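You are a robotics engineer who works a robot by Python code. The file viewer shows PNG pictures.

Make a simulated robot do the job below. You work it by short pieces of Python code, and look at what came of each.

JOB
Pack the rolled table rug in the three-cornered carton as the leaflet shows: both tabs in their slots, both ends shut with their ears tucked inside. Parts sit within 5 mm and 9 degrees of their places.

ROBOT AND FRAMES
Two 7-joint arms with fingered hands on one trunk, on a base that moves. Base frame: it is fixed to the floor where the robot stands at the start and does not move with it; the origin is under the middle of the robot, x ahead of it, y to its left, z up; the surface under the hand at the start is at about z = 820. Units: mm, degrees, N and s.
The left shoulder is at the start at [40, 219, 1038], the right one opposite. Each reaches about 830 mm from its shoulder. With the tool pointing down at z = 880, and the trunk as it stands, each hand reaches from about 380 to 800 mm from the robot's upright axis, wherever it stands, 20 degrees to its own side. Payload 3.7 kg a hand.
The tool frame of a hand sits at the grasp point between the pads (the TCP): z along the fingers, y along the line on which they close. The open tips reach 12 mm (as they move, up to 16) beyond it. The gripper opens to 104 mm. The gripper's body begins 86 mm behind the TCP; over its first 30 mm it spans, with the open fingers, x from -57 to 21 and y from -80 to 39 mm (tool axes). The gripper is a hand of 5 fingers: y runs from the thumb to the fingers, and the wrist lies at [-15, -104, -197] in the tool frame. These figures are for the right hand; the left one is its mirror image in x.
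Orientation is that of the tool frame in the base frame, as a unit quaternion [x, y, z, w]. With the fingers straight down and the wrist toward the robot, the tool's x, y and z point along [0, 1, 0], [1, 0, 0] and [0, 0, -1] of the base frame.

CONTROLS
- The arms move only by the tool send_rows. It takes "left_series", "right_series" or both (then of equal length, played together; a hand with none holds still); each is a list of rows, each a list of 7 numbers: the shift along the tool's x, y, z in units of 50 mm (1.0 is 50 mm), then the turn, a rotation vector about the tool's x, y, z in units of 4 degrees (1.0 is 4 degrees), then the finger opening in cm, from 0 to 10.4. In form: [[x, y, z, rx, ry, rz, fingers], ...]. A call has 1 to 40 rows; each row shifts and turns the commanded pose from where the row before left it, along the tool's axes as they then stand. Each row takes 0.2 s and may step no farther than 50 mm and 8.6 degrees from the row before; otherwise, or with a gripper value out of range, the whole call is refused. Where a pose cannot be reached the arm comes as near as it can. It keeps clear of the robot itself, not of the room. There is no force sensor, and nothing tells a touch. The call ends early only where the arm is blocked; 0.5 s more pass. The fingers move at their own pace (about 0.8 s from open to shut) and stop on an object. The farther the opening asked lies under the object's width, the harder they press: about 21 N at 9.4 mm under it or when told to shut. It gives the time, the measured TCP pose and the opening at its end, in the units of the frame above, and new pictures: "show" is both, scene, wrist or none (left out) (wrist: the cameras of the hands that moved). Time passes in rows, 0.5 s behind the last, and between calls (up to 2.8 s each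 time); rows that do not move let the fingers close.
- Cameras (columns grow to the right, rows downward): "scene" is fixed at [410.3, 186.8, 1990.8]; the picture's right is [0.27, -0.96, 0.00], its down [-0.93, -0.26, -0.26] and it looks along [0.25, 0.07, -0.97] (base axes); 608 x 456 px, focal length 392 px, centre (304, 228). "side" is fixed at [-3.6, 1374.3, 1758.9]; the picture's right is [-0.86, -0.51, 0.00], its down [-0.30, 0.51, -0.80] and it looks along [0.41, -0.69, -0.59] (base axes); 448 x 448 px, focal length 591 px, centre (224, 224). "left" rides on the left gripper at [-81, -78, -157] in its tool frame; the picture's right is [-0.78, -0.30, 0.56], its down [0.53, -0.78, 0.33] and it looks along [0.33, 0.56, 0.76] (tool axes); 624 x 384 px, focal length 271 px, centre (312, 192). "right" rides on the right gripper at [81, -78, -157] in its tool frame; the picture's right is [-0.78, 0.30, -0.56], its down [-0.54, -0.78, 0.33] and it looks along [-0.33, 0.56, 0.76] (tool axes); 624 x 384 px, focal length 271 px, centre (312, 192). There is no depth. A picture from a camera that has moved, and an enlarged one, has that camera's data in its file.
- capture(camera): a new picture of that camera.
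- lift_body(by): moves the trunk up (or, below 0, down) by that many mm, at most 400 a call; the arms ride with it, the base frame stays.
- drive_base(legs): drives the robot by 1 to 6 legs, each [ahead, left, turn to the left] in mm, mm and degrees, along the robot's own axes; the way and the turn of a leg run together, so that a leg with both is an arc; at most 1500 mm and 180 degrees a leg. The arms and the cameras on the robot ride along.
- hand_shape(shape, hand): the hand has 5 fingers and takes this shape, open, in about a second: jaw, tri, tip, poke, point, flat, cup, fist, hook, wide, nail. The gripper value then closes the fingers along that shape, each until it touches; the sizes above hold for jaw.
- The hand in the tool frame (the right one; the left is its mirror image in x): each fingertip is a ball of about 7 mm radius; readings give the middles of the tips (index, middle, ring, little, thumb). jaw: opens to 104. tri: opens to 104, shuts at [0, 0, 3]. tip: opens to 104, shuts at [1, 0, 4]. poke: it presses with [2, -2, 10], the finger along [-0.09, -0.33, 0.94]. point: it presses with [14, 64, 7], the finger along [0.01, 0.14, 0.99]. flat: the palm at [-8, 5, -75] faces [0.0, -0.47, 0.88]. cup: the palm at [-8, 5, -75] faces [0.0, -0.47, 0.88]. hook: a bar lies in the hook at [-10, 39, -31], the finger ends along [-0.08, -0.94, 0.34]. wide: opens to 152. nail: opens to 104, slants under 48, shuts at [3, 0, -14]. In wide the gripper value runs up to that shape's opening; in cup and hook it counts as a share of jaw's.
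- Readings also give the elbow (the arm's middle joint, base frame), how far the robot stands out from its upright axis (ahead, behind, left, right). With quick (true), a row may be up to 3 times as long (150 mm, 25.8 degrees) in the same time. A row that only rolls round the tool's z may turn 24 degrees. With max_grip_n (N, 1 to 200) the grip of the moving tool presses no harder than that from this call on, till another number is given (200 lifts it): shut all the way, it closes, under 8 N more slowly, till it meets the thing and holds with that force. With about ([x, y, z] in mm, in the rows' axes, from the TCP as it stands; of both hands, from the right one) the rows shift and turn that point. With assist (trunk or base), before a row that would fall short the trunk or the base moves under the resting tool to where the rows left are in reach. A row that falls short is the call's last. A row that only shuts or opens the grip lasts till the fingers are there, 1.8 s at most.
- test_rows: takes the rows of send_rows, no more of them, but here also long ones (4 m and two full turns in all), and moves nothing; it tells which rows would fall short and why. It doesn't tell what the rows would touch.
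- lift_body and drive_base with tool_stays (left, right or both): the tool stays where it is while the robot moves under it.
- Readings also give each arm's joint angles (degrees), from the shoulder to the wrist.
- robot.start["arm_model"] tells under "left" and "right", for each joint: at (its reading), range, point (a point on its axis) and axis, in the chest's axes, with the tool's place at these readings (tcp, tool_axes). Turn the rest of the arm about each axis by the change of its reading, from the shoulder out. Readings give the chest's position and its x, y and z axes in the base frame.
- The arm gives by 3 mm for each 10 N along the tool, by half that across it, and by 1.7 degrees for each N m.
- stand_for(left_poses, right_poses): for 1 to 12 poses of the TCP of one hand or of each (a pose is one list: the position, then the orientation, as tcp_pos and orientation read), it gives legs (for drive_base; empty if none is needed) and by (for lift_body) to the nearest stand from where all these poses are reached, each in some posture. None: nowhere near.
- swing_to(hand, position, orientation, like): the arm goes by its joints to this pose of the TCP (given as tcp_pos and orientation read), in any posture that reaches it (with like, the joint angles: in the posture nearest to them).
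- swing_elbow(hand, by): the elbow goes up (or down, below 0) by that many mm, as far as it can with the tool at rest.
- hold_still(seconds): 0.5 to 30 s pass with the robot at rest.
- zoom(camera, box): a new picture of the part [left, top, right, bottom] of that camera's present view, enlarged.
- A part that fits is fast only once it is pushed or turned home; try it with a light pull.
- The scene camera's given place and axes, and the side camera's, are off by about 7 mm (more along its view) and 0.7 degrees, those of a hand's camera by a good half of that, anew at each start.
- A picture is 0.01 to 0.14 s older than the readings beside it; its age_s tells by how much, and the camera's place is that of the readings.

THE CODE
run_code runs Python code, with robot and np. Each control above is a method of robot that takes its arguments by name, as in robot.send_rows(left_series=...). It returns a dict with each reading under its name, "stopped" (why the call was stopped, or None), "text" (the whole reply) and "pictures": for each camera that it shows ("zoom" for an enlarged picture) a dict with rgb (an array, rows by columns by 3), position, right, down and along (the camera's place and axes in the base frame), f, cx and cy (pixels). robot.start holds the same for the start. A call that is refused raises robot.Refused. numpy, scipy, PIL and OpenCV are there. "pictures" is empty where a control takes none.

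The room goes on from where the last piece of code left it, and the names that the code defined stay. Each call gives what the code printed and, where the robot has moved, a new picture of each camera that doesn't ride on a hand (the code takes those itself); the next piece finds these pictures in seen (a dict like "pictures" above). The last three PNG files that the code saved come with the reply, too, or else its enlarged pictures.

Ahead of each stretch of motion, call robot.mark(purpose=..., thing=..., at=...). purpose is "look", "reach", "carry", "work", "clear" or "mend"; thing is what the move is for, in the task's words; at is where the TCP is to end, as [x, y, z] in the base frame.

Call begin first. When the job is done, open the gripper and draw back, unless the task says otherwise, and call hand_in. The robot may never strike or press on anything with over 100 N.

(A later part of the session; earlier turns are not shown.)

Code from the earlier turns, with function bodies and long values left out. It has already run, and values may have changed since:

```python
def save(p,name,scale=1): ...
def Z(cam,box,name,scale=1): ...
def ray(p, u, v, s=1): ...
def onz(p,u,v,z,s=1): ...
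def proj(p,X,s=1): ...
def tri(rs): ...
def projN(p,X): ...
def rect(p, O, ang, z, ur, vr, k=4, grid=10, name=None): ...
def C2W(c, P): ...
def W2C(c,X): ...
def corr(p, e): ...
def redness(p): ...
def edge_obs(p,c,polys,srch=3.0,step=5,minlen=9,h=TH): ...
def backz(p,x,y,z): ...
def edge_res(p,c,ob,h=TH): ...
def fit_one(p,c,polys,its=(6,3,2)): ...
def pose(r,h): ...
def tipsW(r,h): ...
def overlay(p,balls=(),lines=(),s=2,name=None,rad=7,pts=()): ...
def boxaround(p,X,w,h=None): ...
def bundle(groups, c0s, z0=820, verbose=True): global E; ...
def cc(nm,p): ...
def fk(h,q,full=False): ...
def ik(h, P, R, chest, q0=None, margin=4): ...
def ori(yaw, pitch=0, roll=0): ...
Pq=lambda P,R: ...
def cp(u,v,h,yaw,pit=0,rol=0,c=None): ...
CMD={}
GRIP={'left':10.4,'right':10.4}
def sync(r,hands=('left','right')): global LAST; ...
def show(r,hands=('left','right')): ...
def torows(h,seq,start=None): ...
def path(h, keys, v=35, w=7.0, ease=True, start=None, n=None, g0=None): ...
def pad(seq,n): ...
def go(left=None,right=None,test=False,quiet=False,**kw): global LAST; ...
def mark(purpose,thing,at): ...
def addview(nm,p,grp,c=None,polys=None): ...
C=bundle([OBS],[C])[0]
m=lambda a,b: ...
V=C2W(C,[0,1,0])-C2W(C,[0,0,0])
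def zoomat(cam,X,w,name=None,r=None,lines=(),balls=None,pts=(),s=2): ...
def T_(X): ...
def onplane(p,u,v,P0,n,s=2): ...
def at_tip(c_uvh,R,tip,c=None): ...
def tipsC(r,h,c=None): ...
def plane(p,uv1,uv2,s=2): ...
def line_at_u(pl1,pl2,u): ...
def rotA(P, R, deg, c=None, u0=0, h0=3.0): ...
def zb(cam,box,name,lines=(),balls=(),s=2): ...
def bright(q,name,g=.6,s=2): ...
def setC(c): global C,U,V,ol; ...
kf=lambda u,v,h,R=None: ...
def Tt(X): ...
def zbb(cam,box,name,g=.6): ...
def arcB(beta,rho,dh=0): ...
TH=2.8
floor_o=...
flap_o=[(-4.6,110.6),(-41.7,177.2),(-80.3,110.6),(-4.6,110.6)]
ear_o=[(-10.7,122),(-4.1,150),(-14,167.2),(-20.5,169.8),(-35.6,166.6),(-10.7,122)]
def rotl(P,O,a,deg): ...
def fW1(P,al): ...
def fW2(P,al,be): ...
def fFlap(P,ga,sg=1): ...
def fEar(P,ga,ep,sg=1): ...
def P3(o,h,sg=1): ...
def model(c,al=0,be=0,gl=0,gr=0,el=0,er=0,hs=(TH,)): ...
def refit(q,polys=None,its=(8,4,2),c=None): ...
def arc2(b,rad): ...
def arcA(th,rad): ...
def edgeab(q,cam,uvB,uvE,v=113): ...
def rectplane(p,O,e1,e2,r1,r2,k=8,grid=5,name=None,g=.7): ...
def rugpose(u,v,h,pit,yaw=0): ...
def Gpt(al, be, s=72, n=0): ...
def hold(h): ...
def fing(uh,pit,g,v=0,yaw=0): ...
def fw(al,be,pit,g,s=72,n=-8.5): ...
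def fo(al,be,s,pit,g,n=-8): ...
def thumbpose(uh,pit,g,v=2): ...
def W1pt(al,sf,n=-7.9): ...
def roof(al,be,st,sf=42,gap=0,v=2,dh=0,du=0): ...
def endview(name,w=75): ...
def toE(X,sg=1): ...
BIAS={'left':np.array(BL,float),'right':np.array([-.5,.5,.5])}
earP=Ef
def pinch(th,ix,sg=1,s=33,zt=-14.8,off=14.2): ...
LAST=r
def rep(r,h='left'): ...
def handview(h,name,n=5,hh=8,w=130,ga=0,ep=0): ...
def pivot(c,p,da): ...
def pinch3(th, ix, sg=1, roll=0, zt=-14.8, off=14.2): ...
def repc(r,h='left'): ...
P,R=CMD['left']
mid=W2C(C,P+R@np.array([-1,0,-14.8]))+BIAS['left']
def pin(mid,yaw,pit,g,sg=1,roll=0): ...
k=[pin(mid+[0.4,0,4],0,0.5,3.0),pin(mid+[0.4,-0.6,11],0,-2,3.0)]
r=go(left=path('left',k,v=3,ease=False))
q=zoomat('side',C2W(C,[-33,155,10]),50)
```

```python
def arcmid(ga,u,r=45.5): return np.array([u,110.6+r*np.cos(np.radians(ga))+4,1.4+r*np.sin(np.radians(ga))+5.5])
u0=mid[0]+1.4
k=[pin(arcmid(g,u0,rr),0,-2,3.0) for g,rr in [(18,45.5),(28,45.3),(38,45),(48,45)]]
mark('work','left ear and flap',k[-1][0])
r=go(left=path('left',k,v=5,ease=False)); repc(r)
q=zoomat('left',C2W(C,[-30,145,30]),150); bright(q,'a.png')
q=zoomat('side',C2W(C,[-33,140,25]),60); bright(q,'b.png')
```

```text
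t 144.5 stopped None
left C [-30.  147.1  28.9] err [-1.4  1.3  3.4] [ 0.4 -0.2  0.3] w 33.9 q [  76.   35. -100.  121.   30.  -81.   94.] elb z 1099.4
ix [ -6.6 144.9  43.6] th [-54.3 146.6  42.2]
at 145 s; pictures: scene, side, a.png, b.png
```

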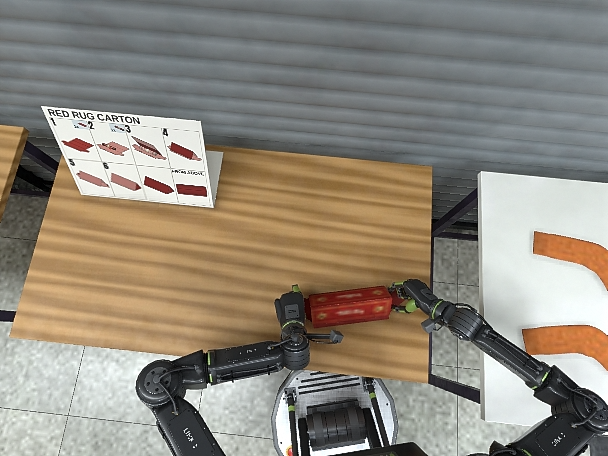

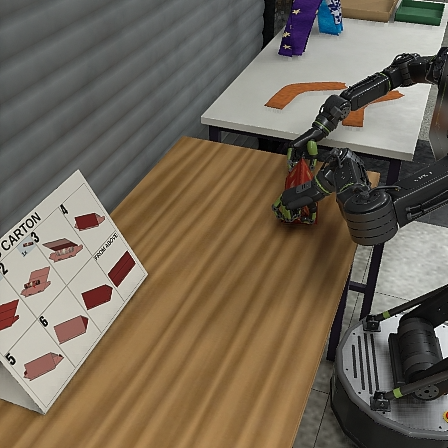

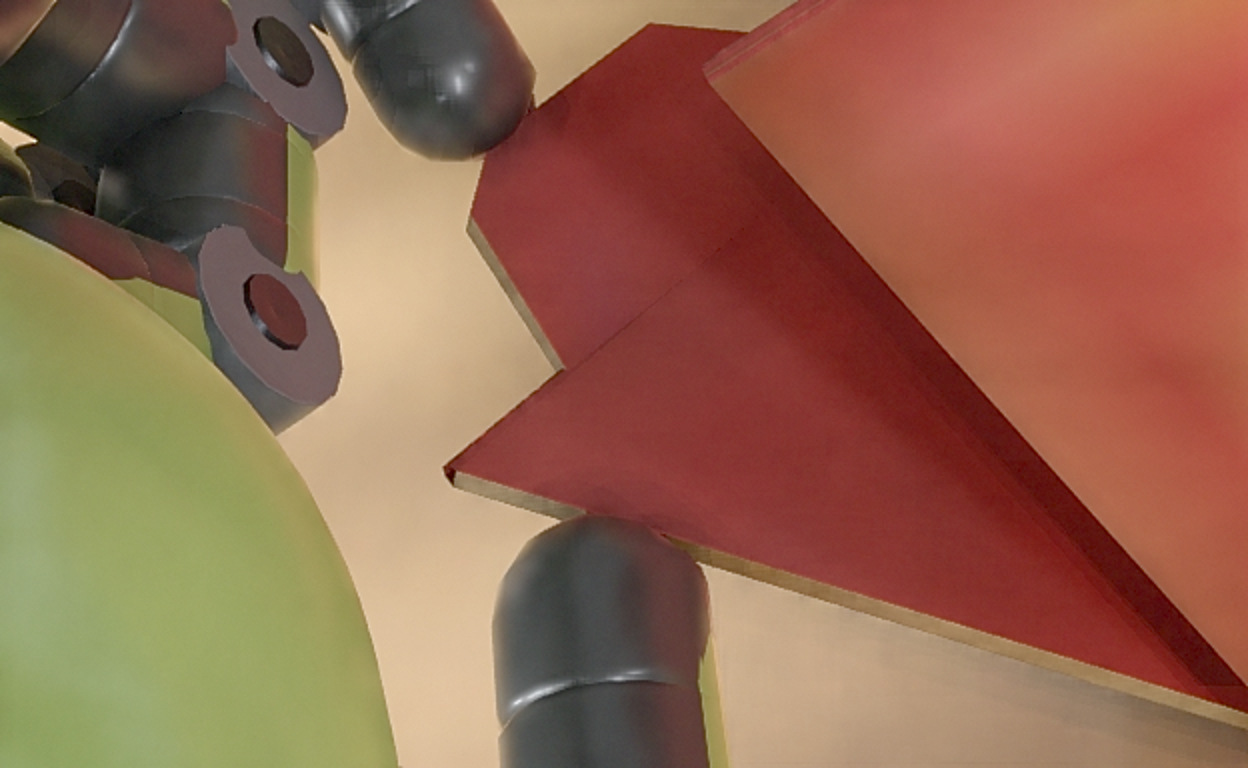

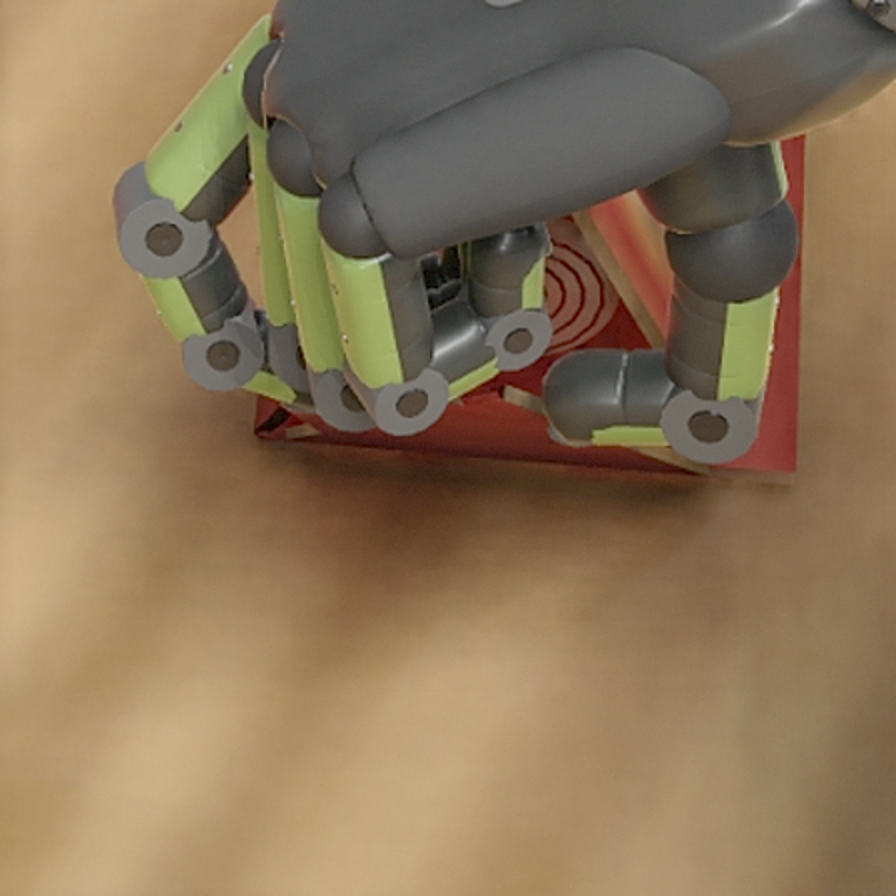

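```python
k=[pin(arcmid(39,u0,46.5),0,-1,3.0),pin(arcmid(36,u0+1,49)+[0,0,1],3,2,4.7)]
mark('reach','left ear',k[-1][0])
r=go(left=path('left',k[:1],n=2,ease=False)+path('left',k[1:],n=2,ease=False,start=k[0][:2],g0=3.0)); repc(r)
q=zoomat('left',C2W(C,[-30,150,20]),150,'a.png',lines=model(C,119.2,120,gl=17))
q=zoomat('side',C2W(C,[-33,140,25]),60,'b.png',lines=model(C,119.2,120,gl=17))
q=zoomat('side',C2W(C,[-40,-140,60]),90); bright(q,'c.png')
```

```text
t 145.9 stopped None
left C [-31.4 152.9  22.8] err [-1.2 -2.7  0.9] [ 0.2  0.2 -0.3] w 44.2 q [ 76.  35. -99. 119.  36. -81.  93.] elb z 1099.1
ix [ -0.9 153.9  34.9] th [-61.  151.5  37.9]
at 146 s; pictures: scene, side, a.png, b.png, c.png
```

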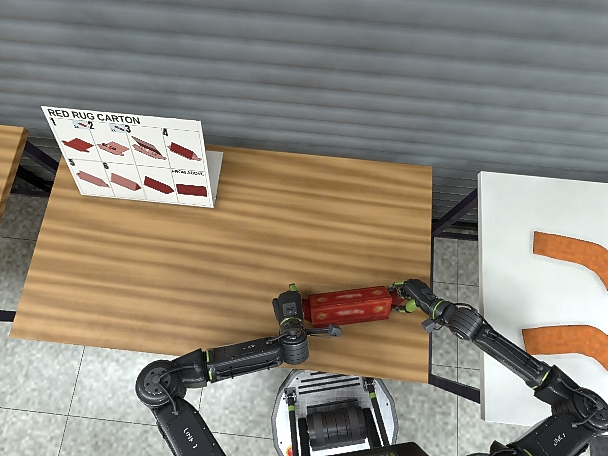

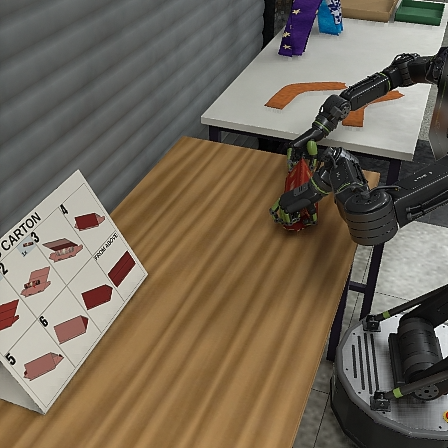

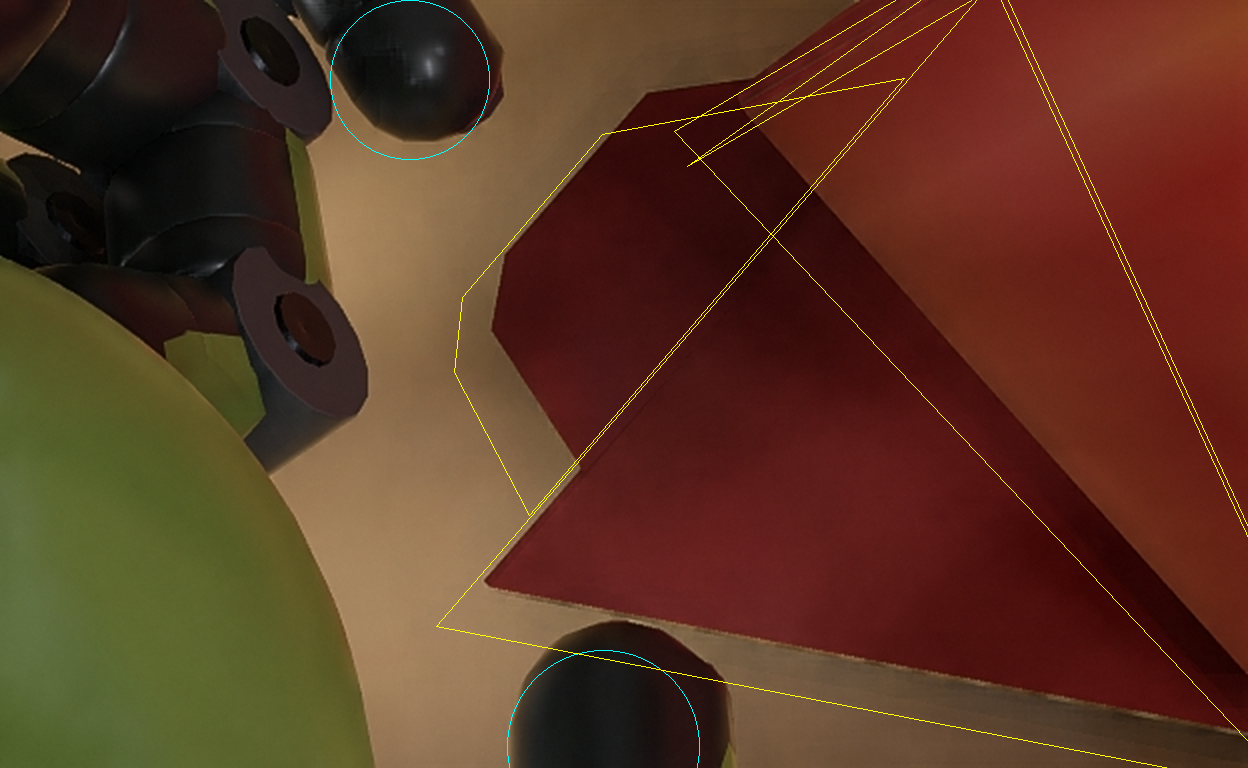

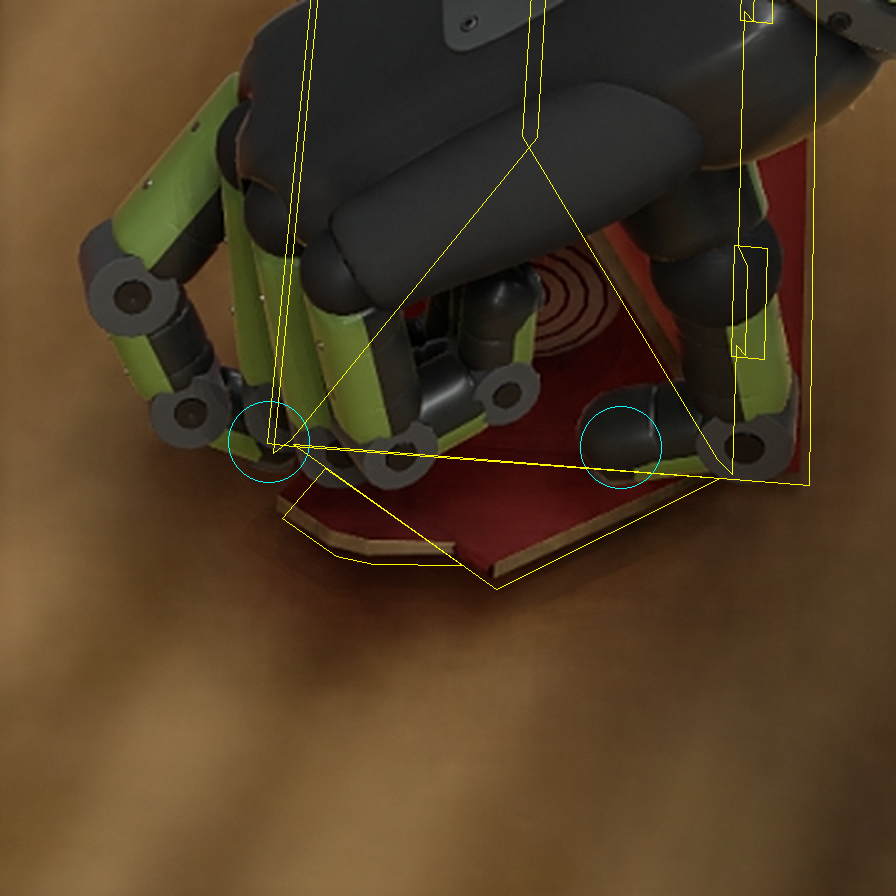

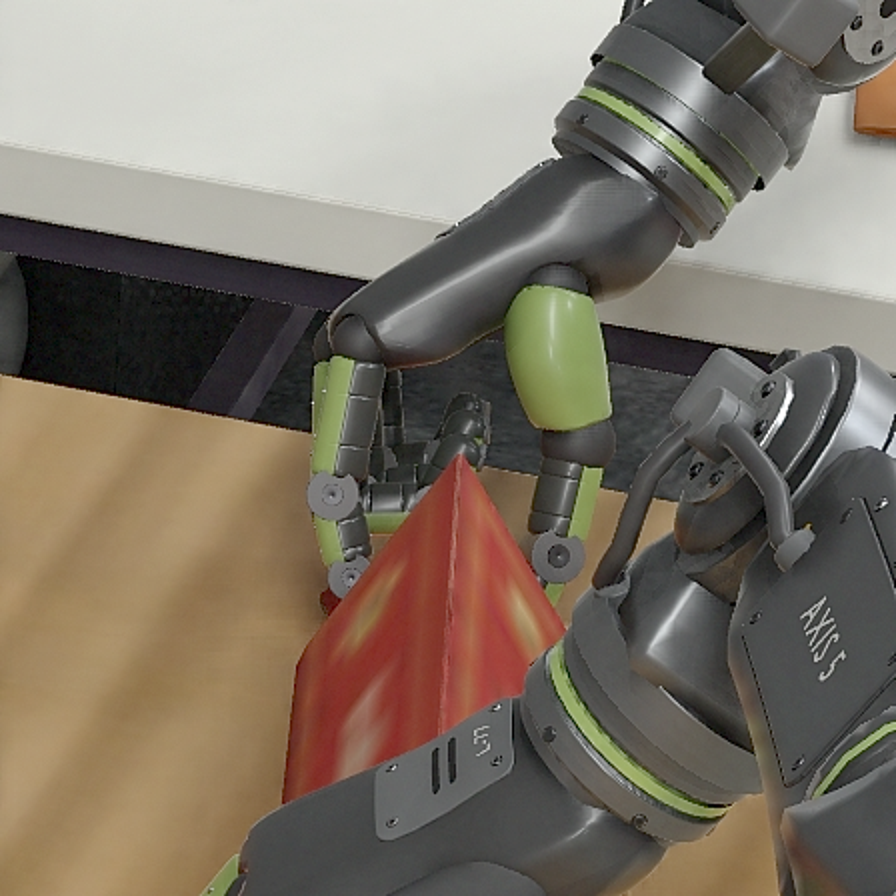

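```python
c2=pivot(C,(-42,-126),-0.2); c2[:2]+=(-2.3*V)[:2]; setC(c2); print(C)
show(LAST,['right']); print(tipsC(LAST,'right')[[0,4]])
def ix3(s,n,h): return earP(s,n,h,1)
Tq=np.array([-56,139.])
k=[pinch3((-58,146,30),ix3(30,30,22)),pinch3((-55,141,22),ix3(28,28.5,8.5)),pinch3((-56,139,20.5),ix3(28,16.5,8))]
print([round(x[2],2) for x in k])
mark('reach','left ear',k[-1][0])
r=go(left=path('left',k,v=6,w=5),max_grip_n=12); repc(r)
q=zoomat('left',C2W(C,[-28,150,12]),150); bright(q,'a.png')
q=zoomat('side',C2W(C,[-30,148,15]),55); bright(q,'b.png')
```

```text
[562.7 100.8  22.9 821.7]
t 145.9 stopped None
right C [ -40.2 -127.2   13.4] err [ 1.8 -0.4  6.6] [ 0.3 -0.1  0.1] w 28.6 q [ 23.  67. -47. 117.  59. -33.  50.] elb z 1046.1
[[ -20.7 -122.6   10.2]
 [ -61.5 -127.5   11.6]]
[np.float64(4.75), np.float64(4.61), np.float64(3.6)]
t 148.0 stopped None
left C [-35.7 146.6   2. ] err [-1.7 -0.3  2.1] [0.3 0.3 0. ] w 34.6 q [ 73.  30. -94. 108.  50. -87. 100.] elb z 1084.5
ix [-10.7 152.9  11.2] th [-48.2 141.   23.2]
at 149 s; pictures: scene, side, a.png, b.png
```

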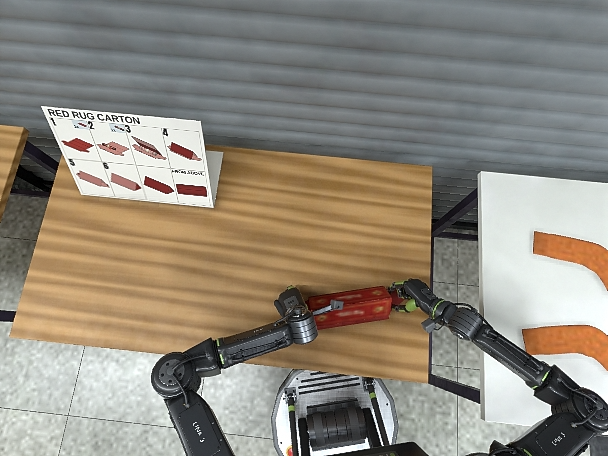

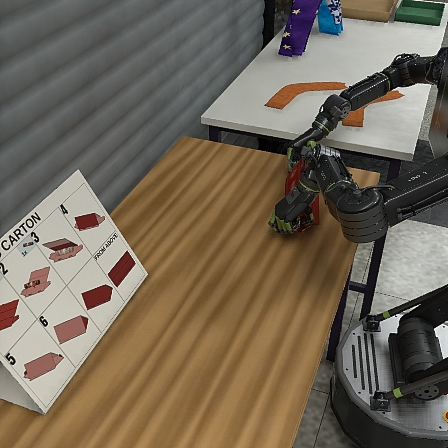

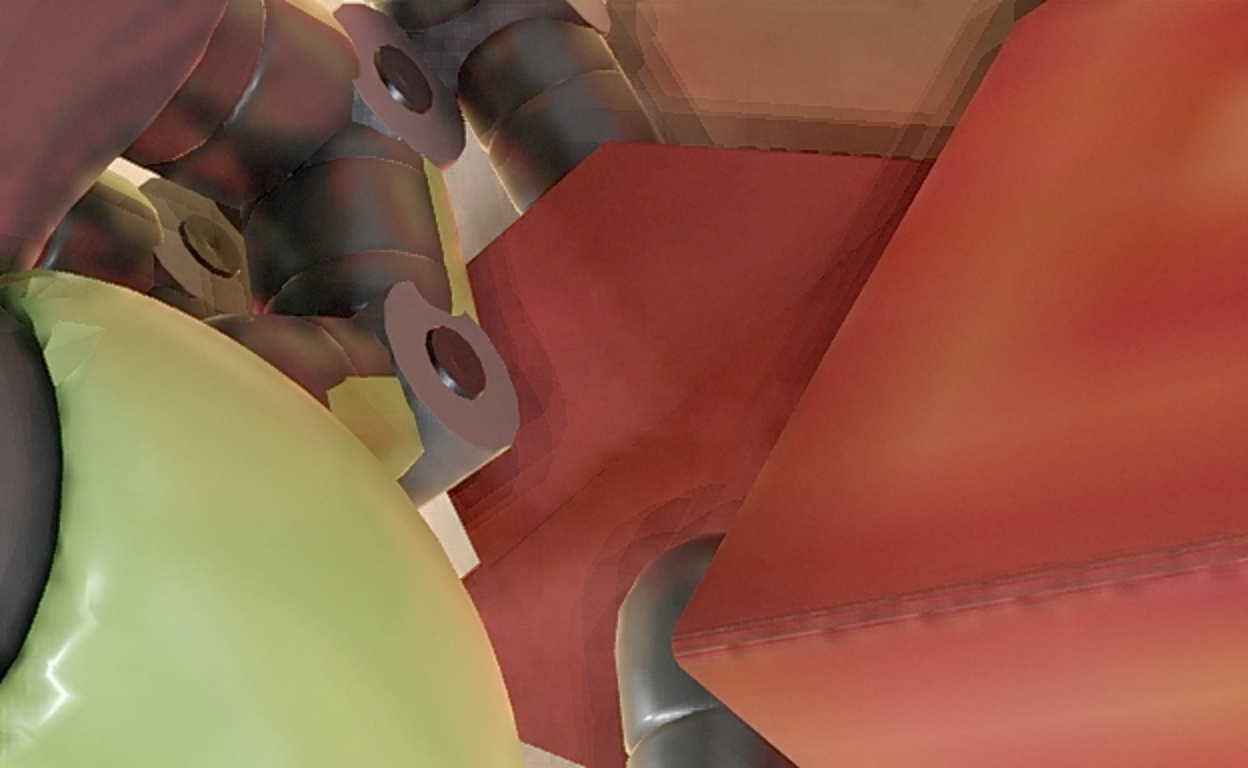

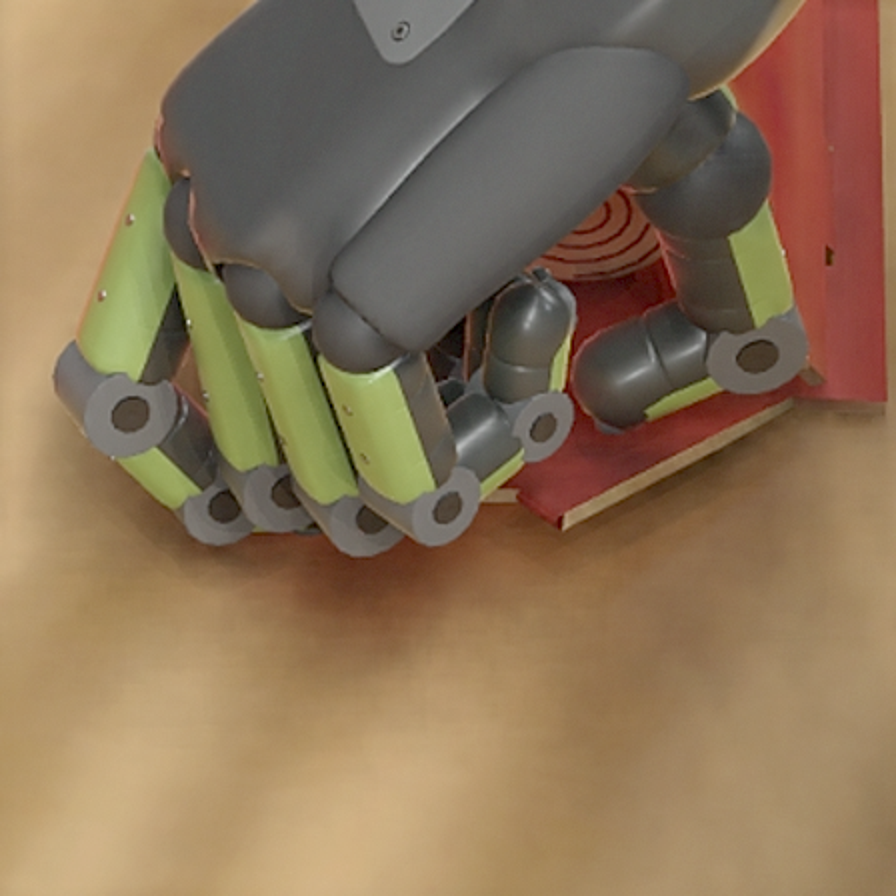

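```python
rc=robot.capture(camera='side'); print(rc['text'][:2500]); print(LAST['text'][:2500])
P,R=pose(LAST,'left'); print((tipsW(LAST,'left')-P)@R, GRIP)
```

```text
taken
t: 148.0
left_tcp_pos: [472.7, 221.9, 823.7]
left_orientation: [0.407, 0.905, -0.113, -0.055]
left_width: 34.6
left_shape: nail
left_fingertips: [[-2.0, 22.6, -15.3], [9.3, -4.1, -52.3], [25.1, -6.6, -58.3], [35.5, -8.0, -65.3], [-1.2, -18.5, -17.1]]
left_joint angles: [73.3, 29.8, -94.3, 108.4, 49.7, -86.6, 99.6]
left_elbow: [244.7, 429.4, 1084.5]
right_tcp_pos: [574.3, -32.5, 835.2]
right_orientation: [0.481, 0.829, 0.145, -0.246]
right_width: 27.2
right_shape: tip
right_fingertips: [[0.1, 19.9, 4.0], [-9.3, -3.4, -46.7], [-24.8, -8.0, -54.1], [-36.4, -8.7, -61.6], [0.4, -20.9, 3.9]]
right_joint angles: [23.3, 67.1, -47.2, 117.1, 58.8, -33.3, 50.2]
right_elbow: [416.9, -446.8, 1046.1]
left joints allow a turn about the tool's z of: [230.0, -100.0]
trunk travel left (down, up): [-405.0, 66.0]
robot x, y, heading: [109.4, -28.7, 24.4]
stands out: [507.0, 341.0, 421.0, 582.0]
chest position: [109.6, -31.2, 1167.6]
chest axes: [[0.9116, 0.4111, -0.0008], [-0.4111, 0.9116, 0.0003], [0.0009, 0.0, 1.0]]
[[ -2.   22.6 -15.3]
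 [  9.3  -4.1 -52.3]
 [ 25.1  -6.6 -58.3]
 [ 35.5  -8.  -65.3]
 [ -1.2 -18.5 -17.1]] {'left': 3.5975013536112606, 'right': 2.6}
at 149 s; pictures: none, as the robot has not moved
```

```python
q=robot.capture(camera='left')['pictures']['left']; bright(q,'a.png')
q=zoomat('scene',C2W(C,[-50,120,40]),130,'b.png',lines=model(C,119.2,120,gl=18))
q=zoomat('right',C2W(C,[-50,120,50]),260); bright(q,'c.png')
```

```text
at 149 s; pictures: a.png, b.png, c.png
```

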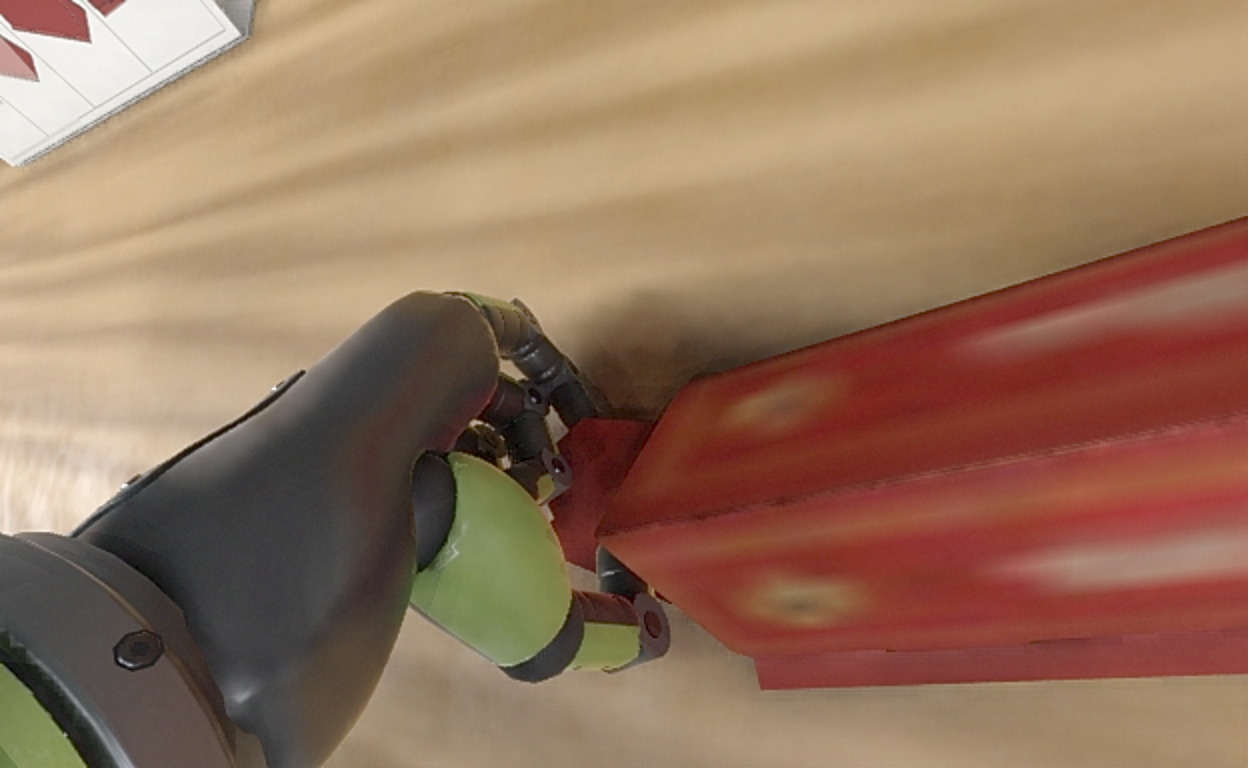

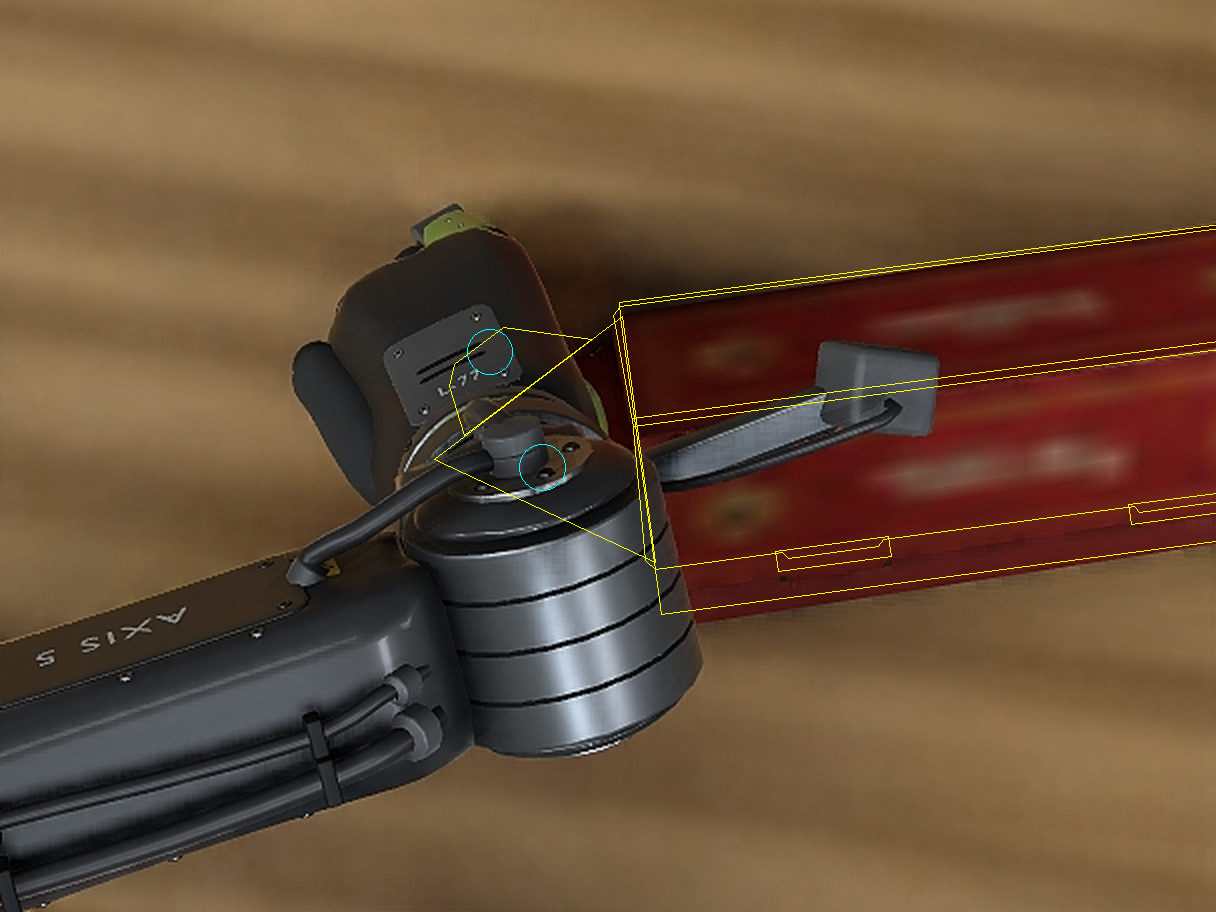

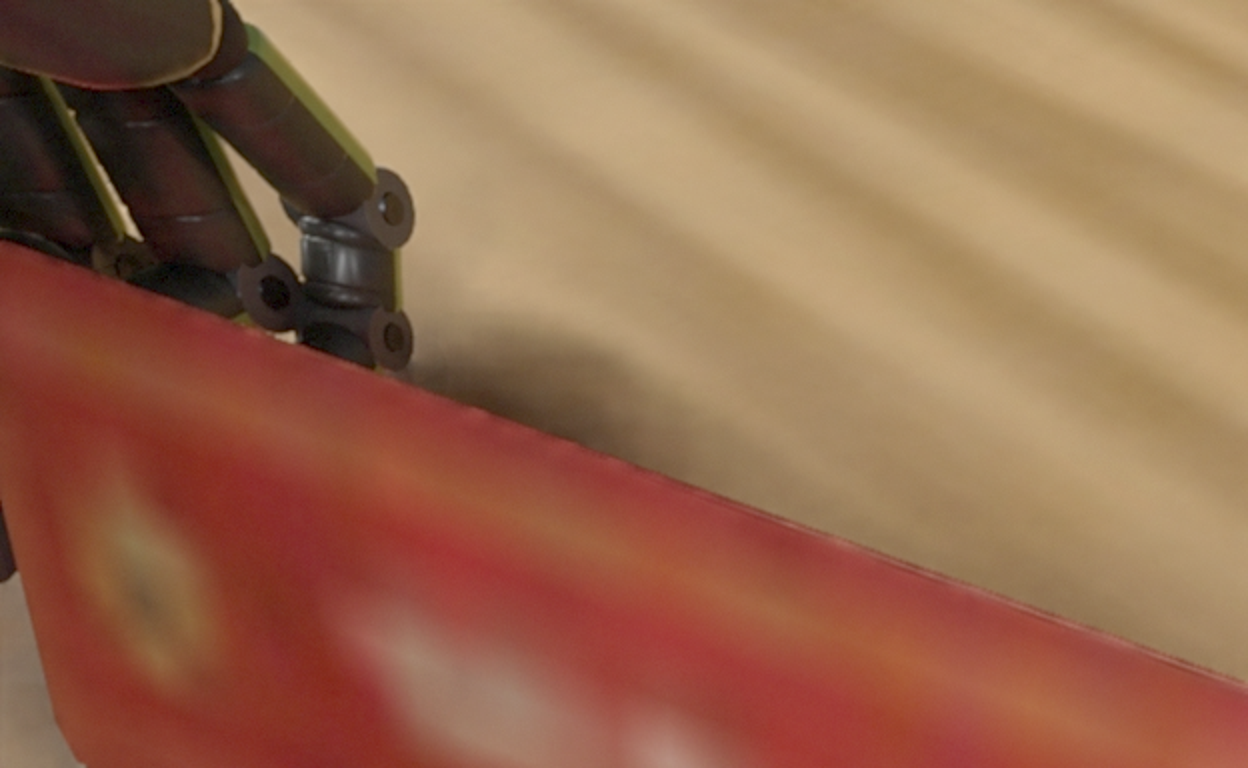

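```python
setC(pivot(C,(-42,-126),0.8)); print(C); repc(LAST)
def pinG(th,ix,g,sg=1,roll=0):
    # keep the index at ix, aim the line at th, with opening g (cm)
    th=np.array(th,float); ix=np.array(ix,float); d=(ix-th)/np.linalg.norm(ix-th)
    return pinch3(ix-d*(g*10+14.2),ix,sg,roll)
g=GRIP['left']
k=[pinG((-56,139,15),ix3(28,17,6.5),g),pinG((-56,139,9.5),ix3(28,16,6),g),pinG((-56,139,6),ix3(28,15.3,5),g)]
mark('work','left ear',k[-1][0])
r=go(left=path('left',k,v=3,w=3.5,ease=False),max_grip_n=12); repc(r); print(toE(tipsC(r,'left'))[[0,4]])
q=zoomat('left',C2W(C,[-28,150,12]),150); bright(q,'a.png')
q=zoomat('side',C2W(C,[-30,148,15]),55); bright(q,'b.png')
```

```text
[560.8 100.6  23.7 821.7]
ix [ -6.8 152.4  11.2] th [-44.5 141.   23.2]
t 149.8 stopped None
left C [-34.5 144.1  -8. ] err [-0.7 -2.9  1.3] [ 0.   0.2 -0.1] w 36.1 q [  71.   28. -100.  114.   33.  -92.  110.] elb z 1072.7
ix [ -9.  151.5   5.7] th [-55.2 136.5   8.9]
[[ 25.   15.9   5.7]
 [ 34.4 -31.7   8.9]]
at 150 s; pictures: scene, side, a.png, b.png
```

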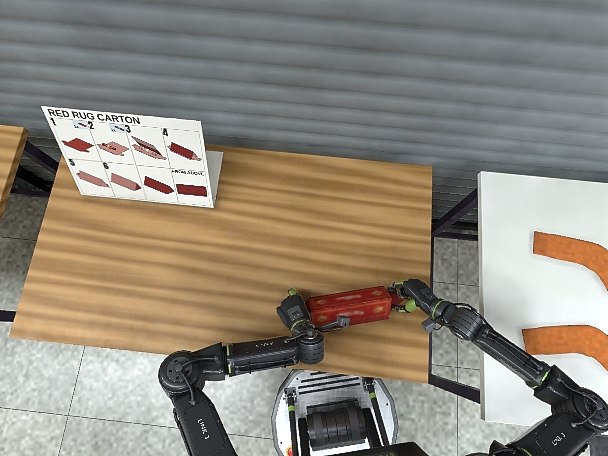

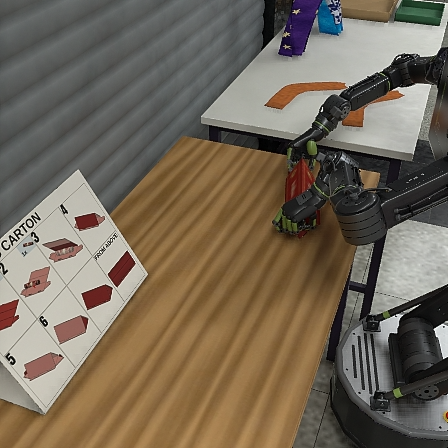

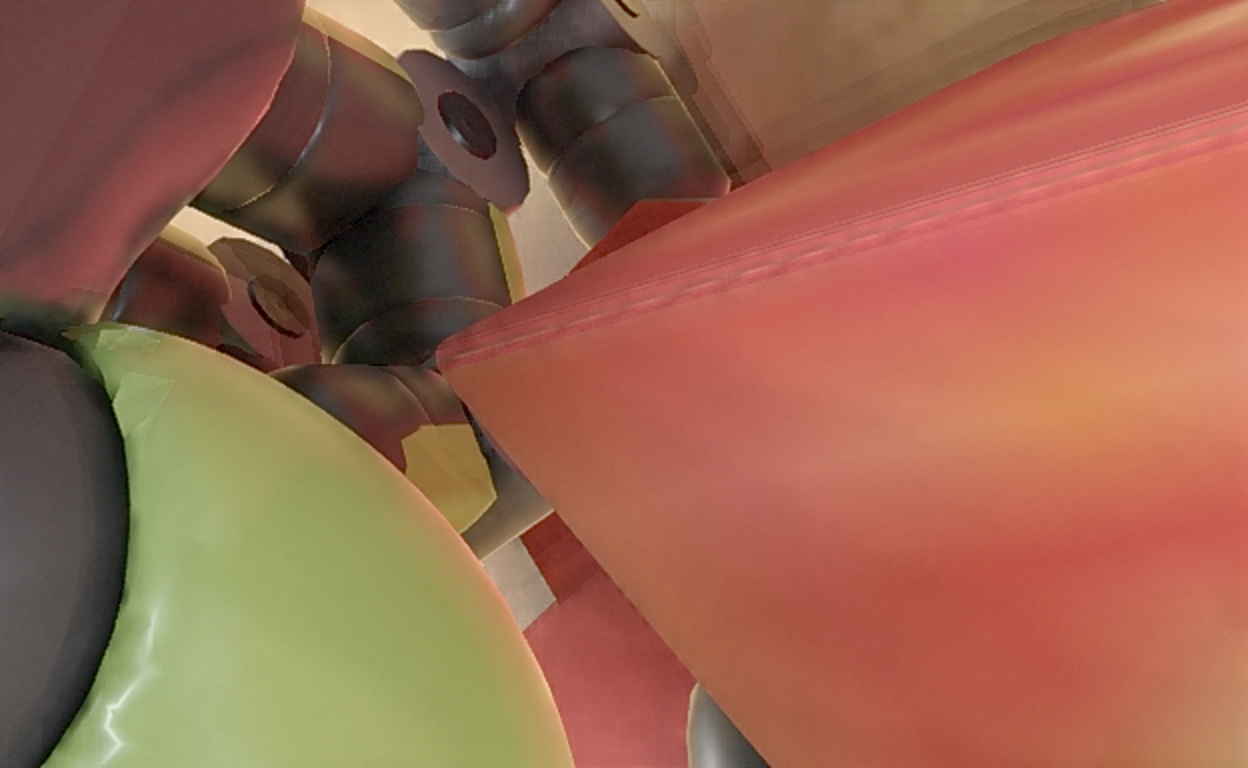

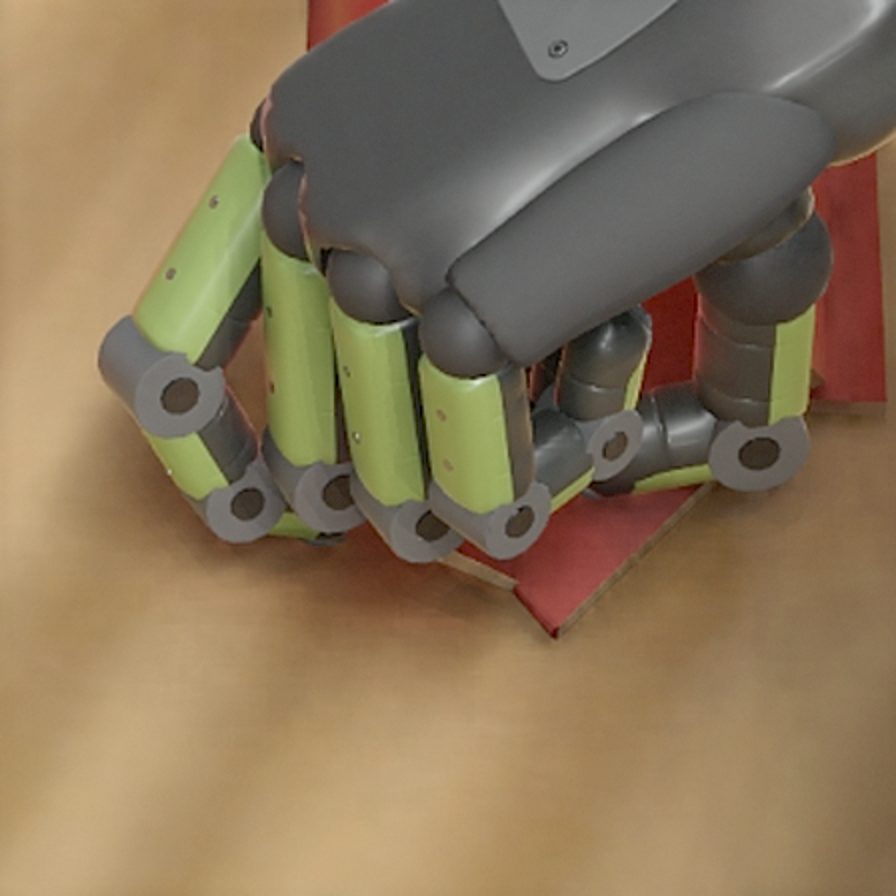

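```python
BIAS['left']=np.array([-1.4,.3,0.0])
def earball(ep,d=13,off=7.9):
    e=np.radians(ep); return d*np.cos(e)+off*np.sin(e),1.4+d*np.sin(e)-off*np.cos(e)
def foldpose(ep,s,d=13,hth=9.5,press=3.2,sg=1,T=(-56,139)):
    n,h=earball(ep,d); return pinch3((T[0],T[1],hth-press),ix3(s,n,h-press),sg)
k=[foldpose(70,28.5),foldpose(88,29.5),foldpose(104,30.5,hth=10),foldpose(120,31.5,hth=10.5)]
print([round(float(x[2]),2) for x in k])
mark('work','left ear',k[-1][0])
r=go(left=k,max_grip_n=12); repc(r); print(toE(tipsC(r,'left'))[[0,4]])
q=zoomat('left',C2W(C,[-28,150,12]),150); bright(q,'a.png')
q=zoomat('side',C2W(C,[-30,148,15]),55); bright(q,'b.png')
```

```text
[2.98, 2.64, 2.26, 1.84]
t 151.2 stopped None
left C [-38.  143.8  -3.3] err [ 0.1 -2.2  0.9] [-0.   0.3  0.1] w 15.4 q [  70.   24. -106.  118.   20. -102.  118.] elb z 1062.6
ix [-27.6 143.6  14.9] th [-48.8 137.9  12.4]
[[ 27.1  -4.2  14.9]
 [ 32.5 -25.6  12.4]]
at 151 s; pictures: scene, side, a.png, b.png
```

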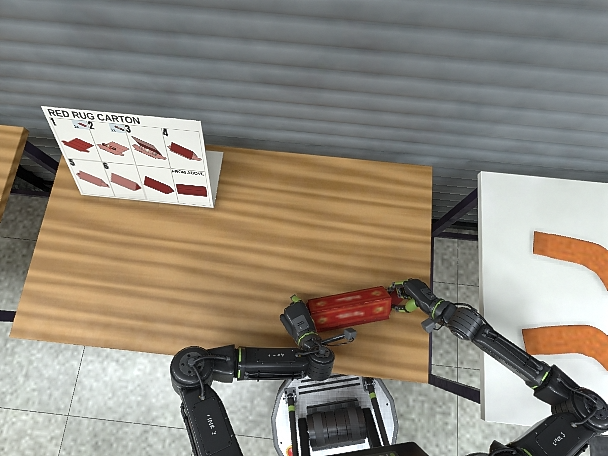

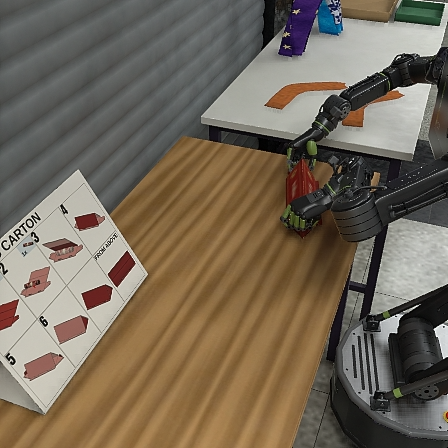

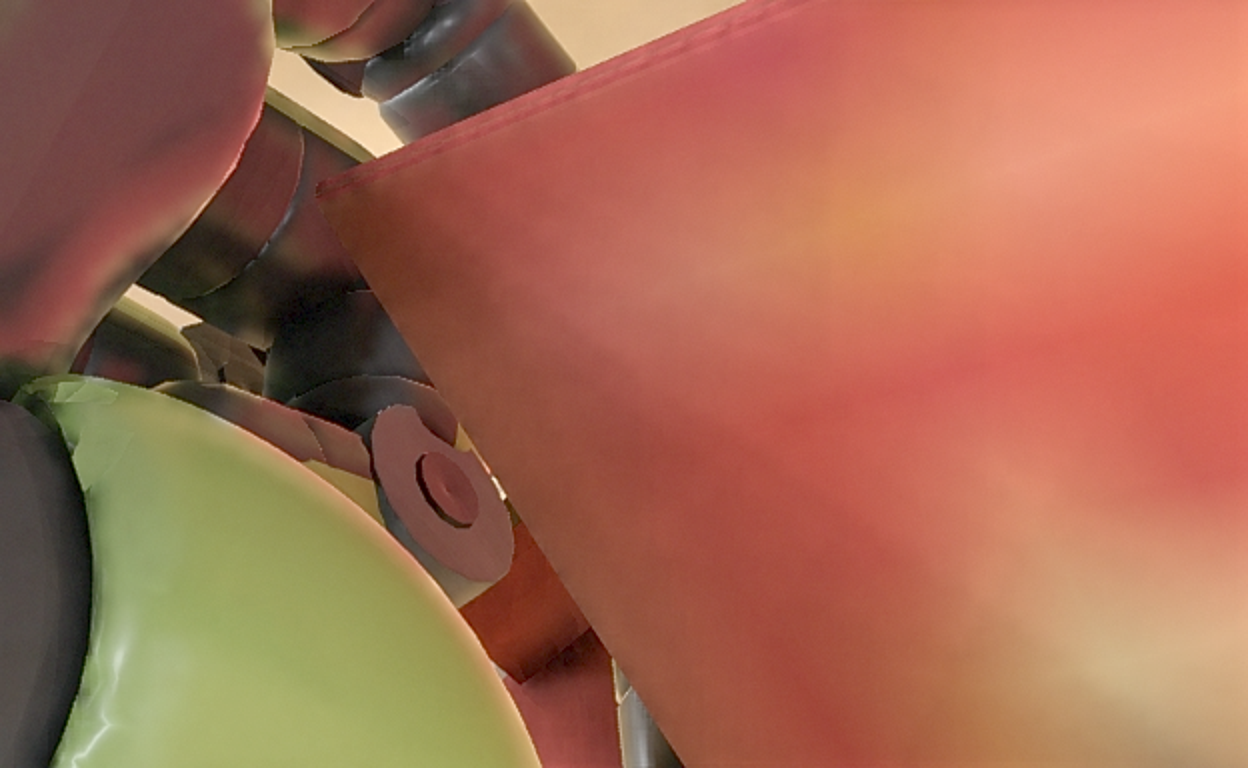

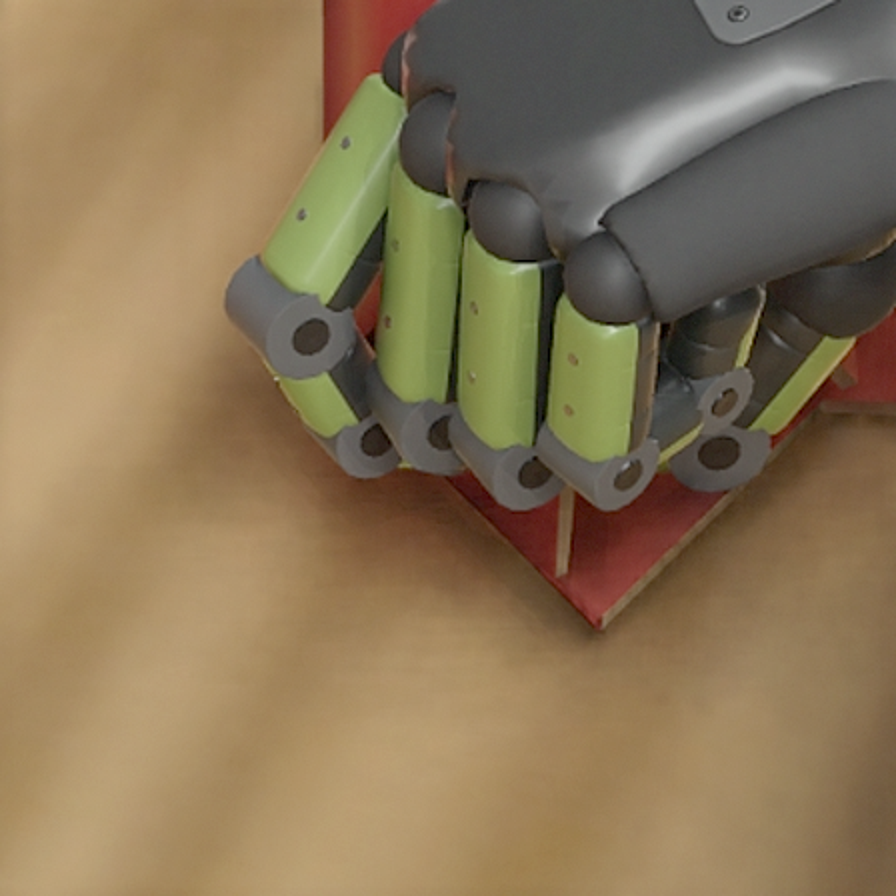

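```python
qs=zoomat('side',C2W(C,[-45,140,12]),55); ps=cc('side',qs)
def edgelines(c,ga,ep,sg=1,hs=(0,TH)):
    L=[]
    for h in hs:
        L+=[C2W(c,P3(floor_o,h)),C2W(c,fFlap(P3(flap_o,h,sg),ga,sg)),C2W(c,fEar(P3(ear_o,h,sg),ga,ep,sg))]
    return L
c2=pivot(C,(-42,-126),1.15)
def showov(q,cam,L,name,balls=()):
    p=dict(cc(cam,q)); p['rgb']=np.clip((np.asarray(q['rgb'])/255.)**.6*255,0,255); overlay(p,balls,L,name=name)
showov(qs,'side',edgelines(c2,1,105),'a.png')
q=zoomat('scene',C2W(C,[-50,0,10]),170); showov(q,'scene',edgelines(c2,1,105,hs=(TH,)),'b.png')
```

```text
at 151 s; pictures: a.png, b.png
```

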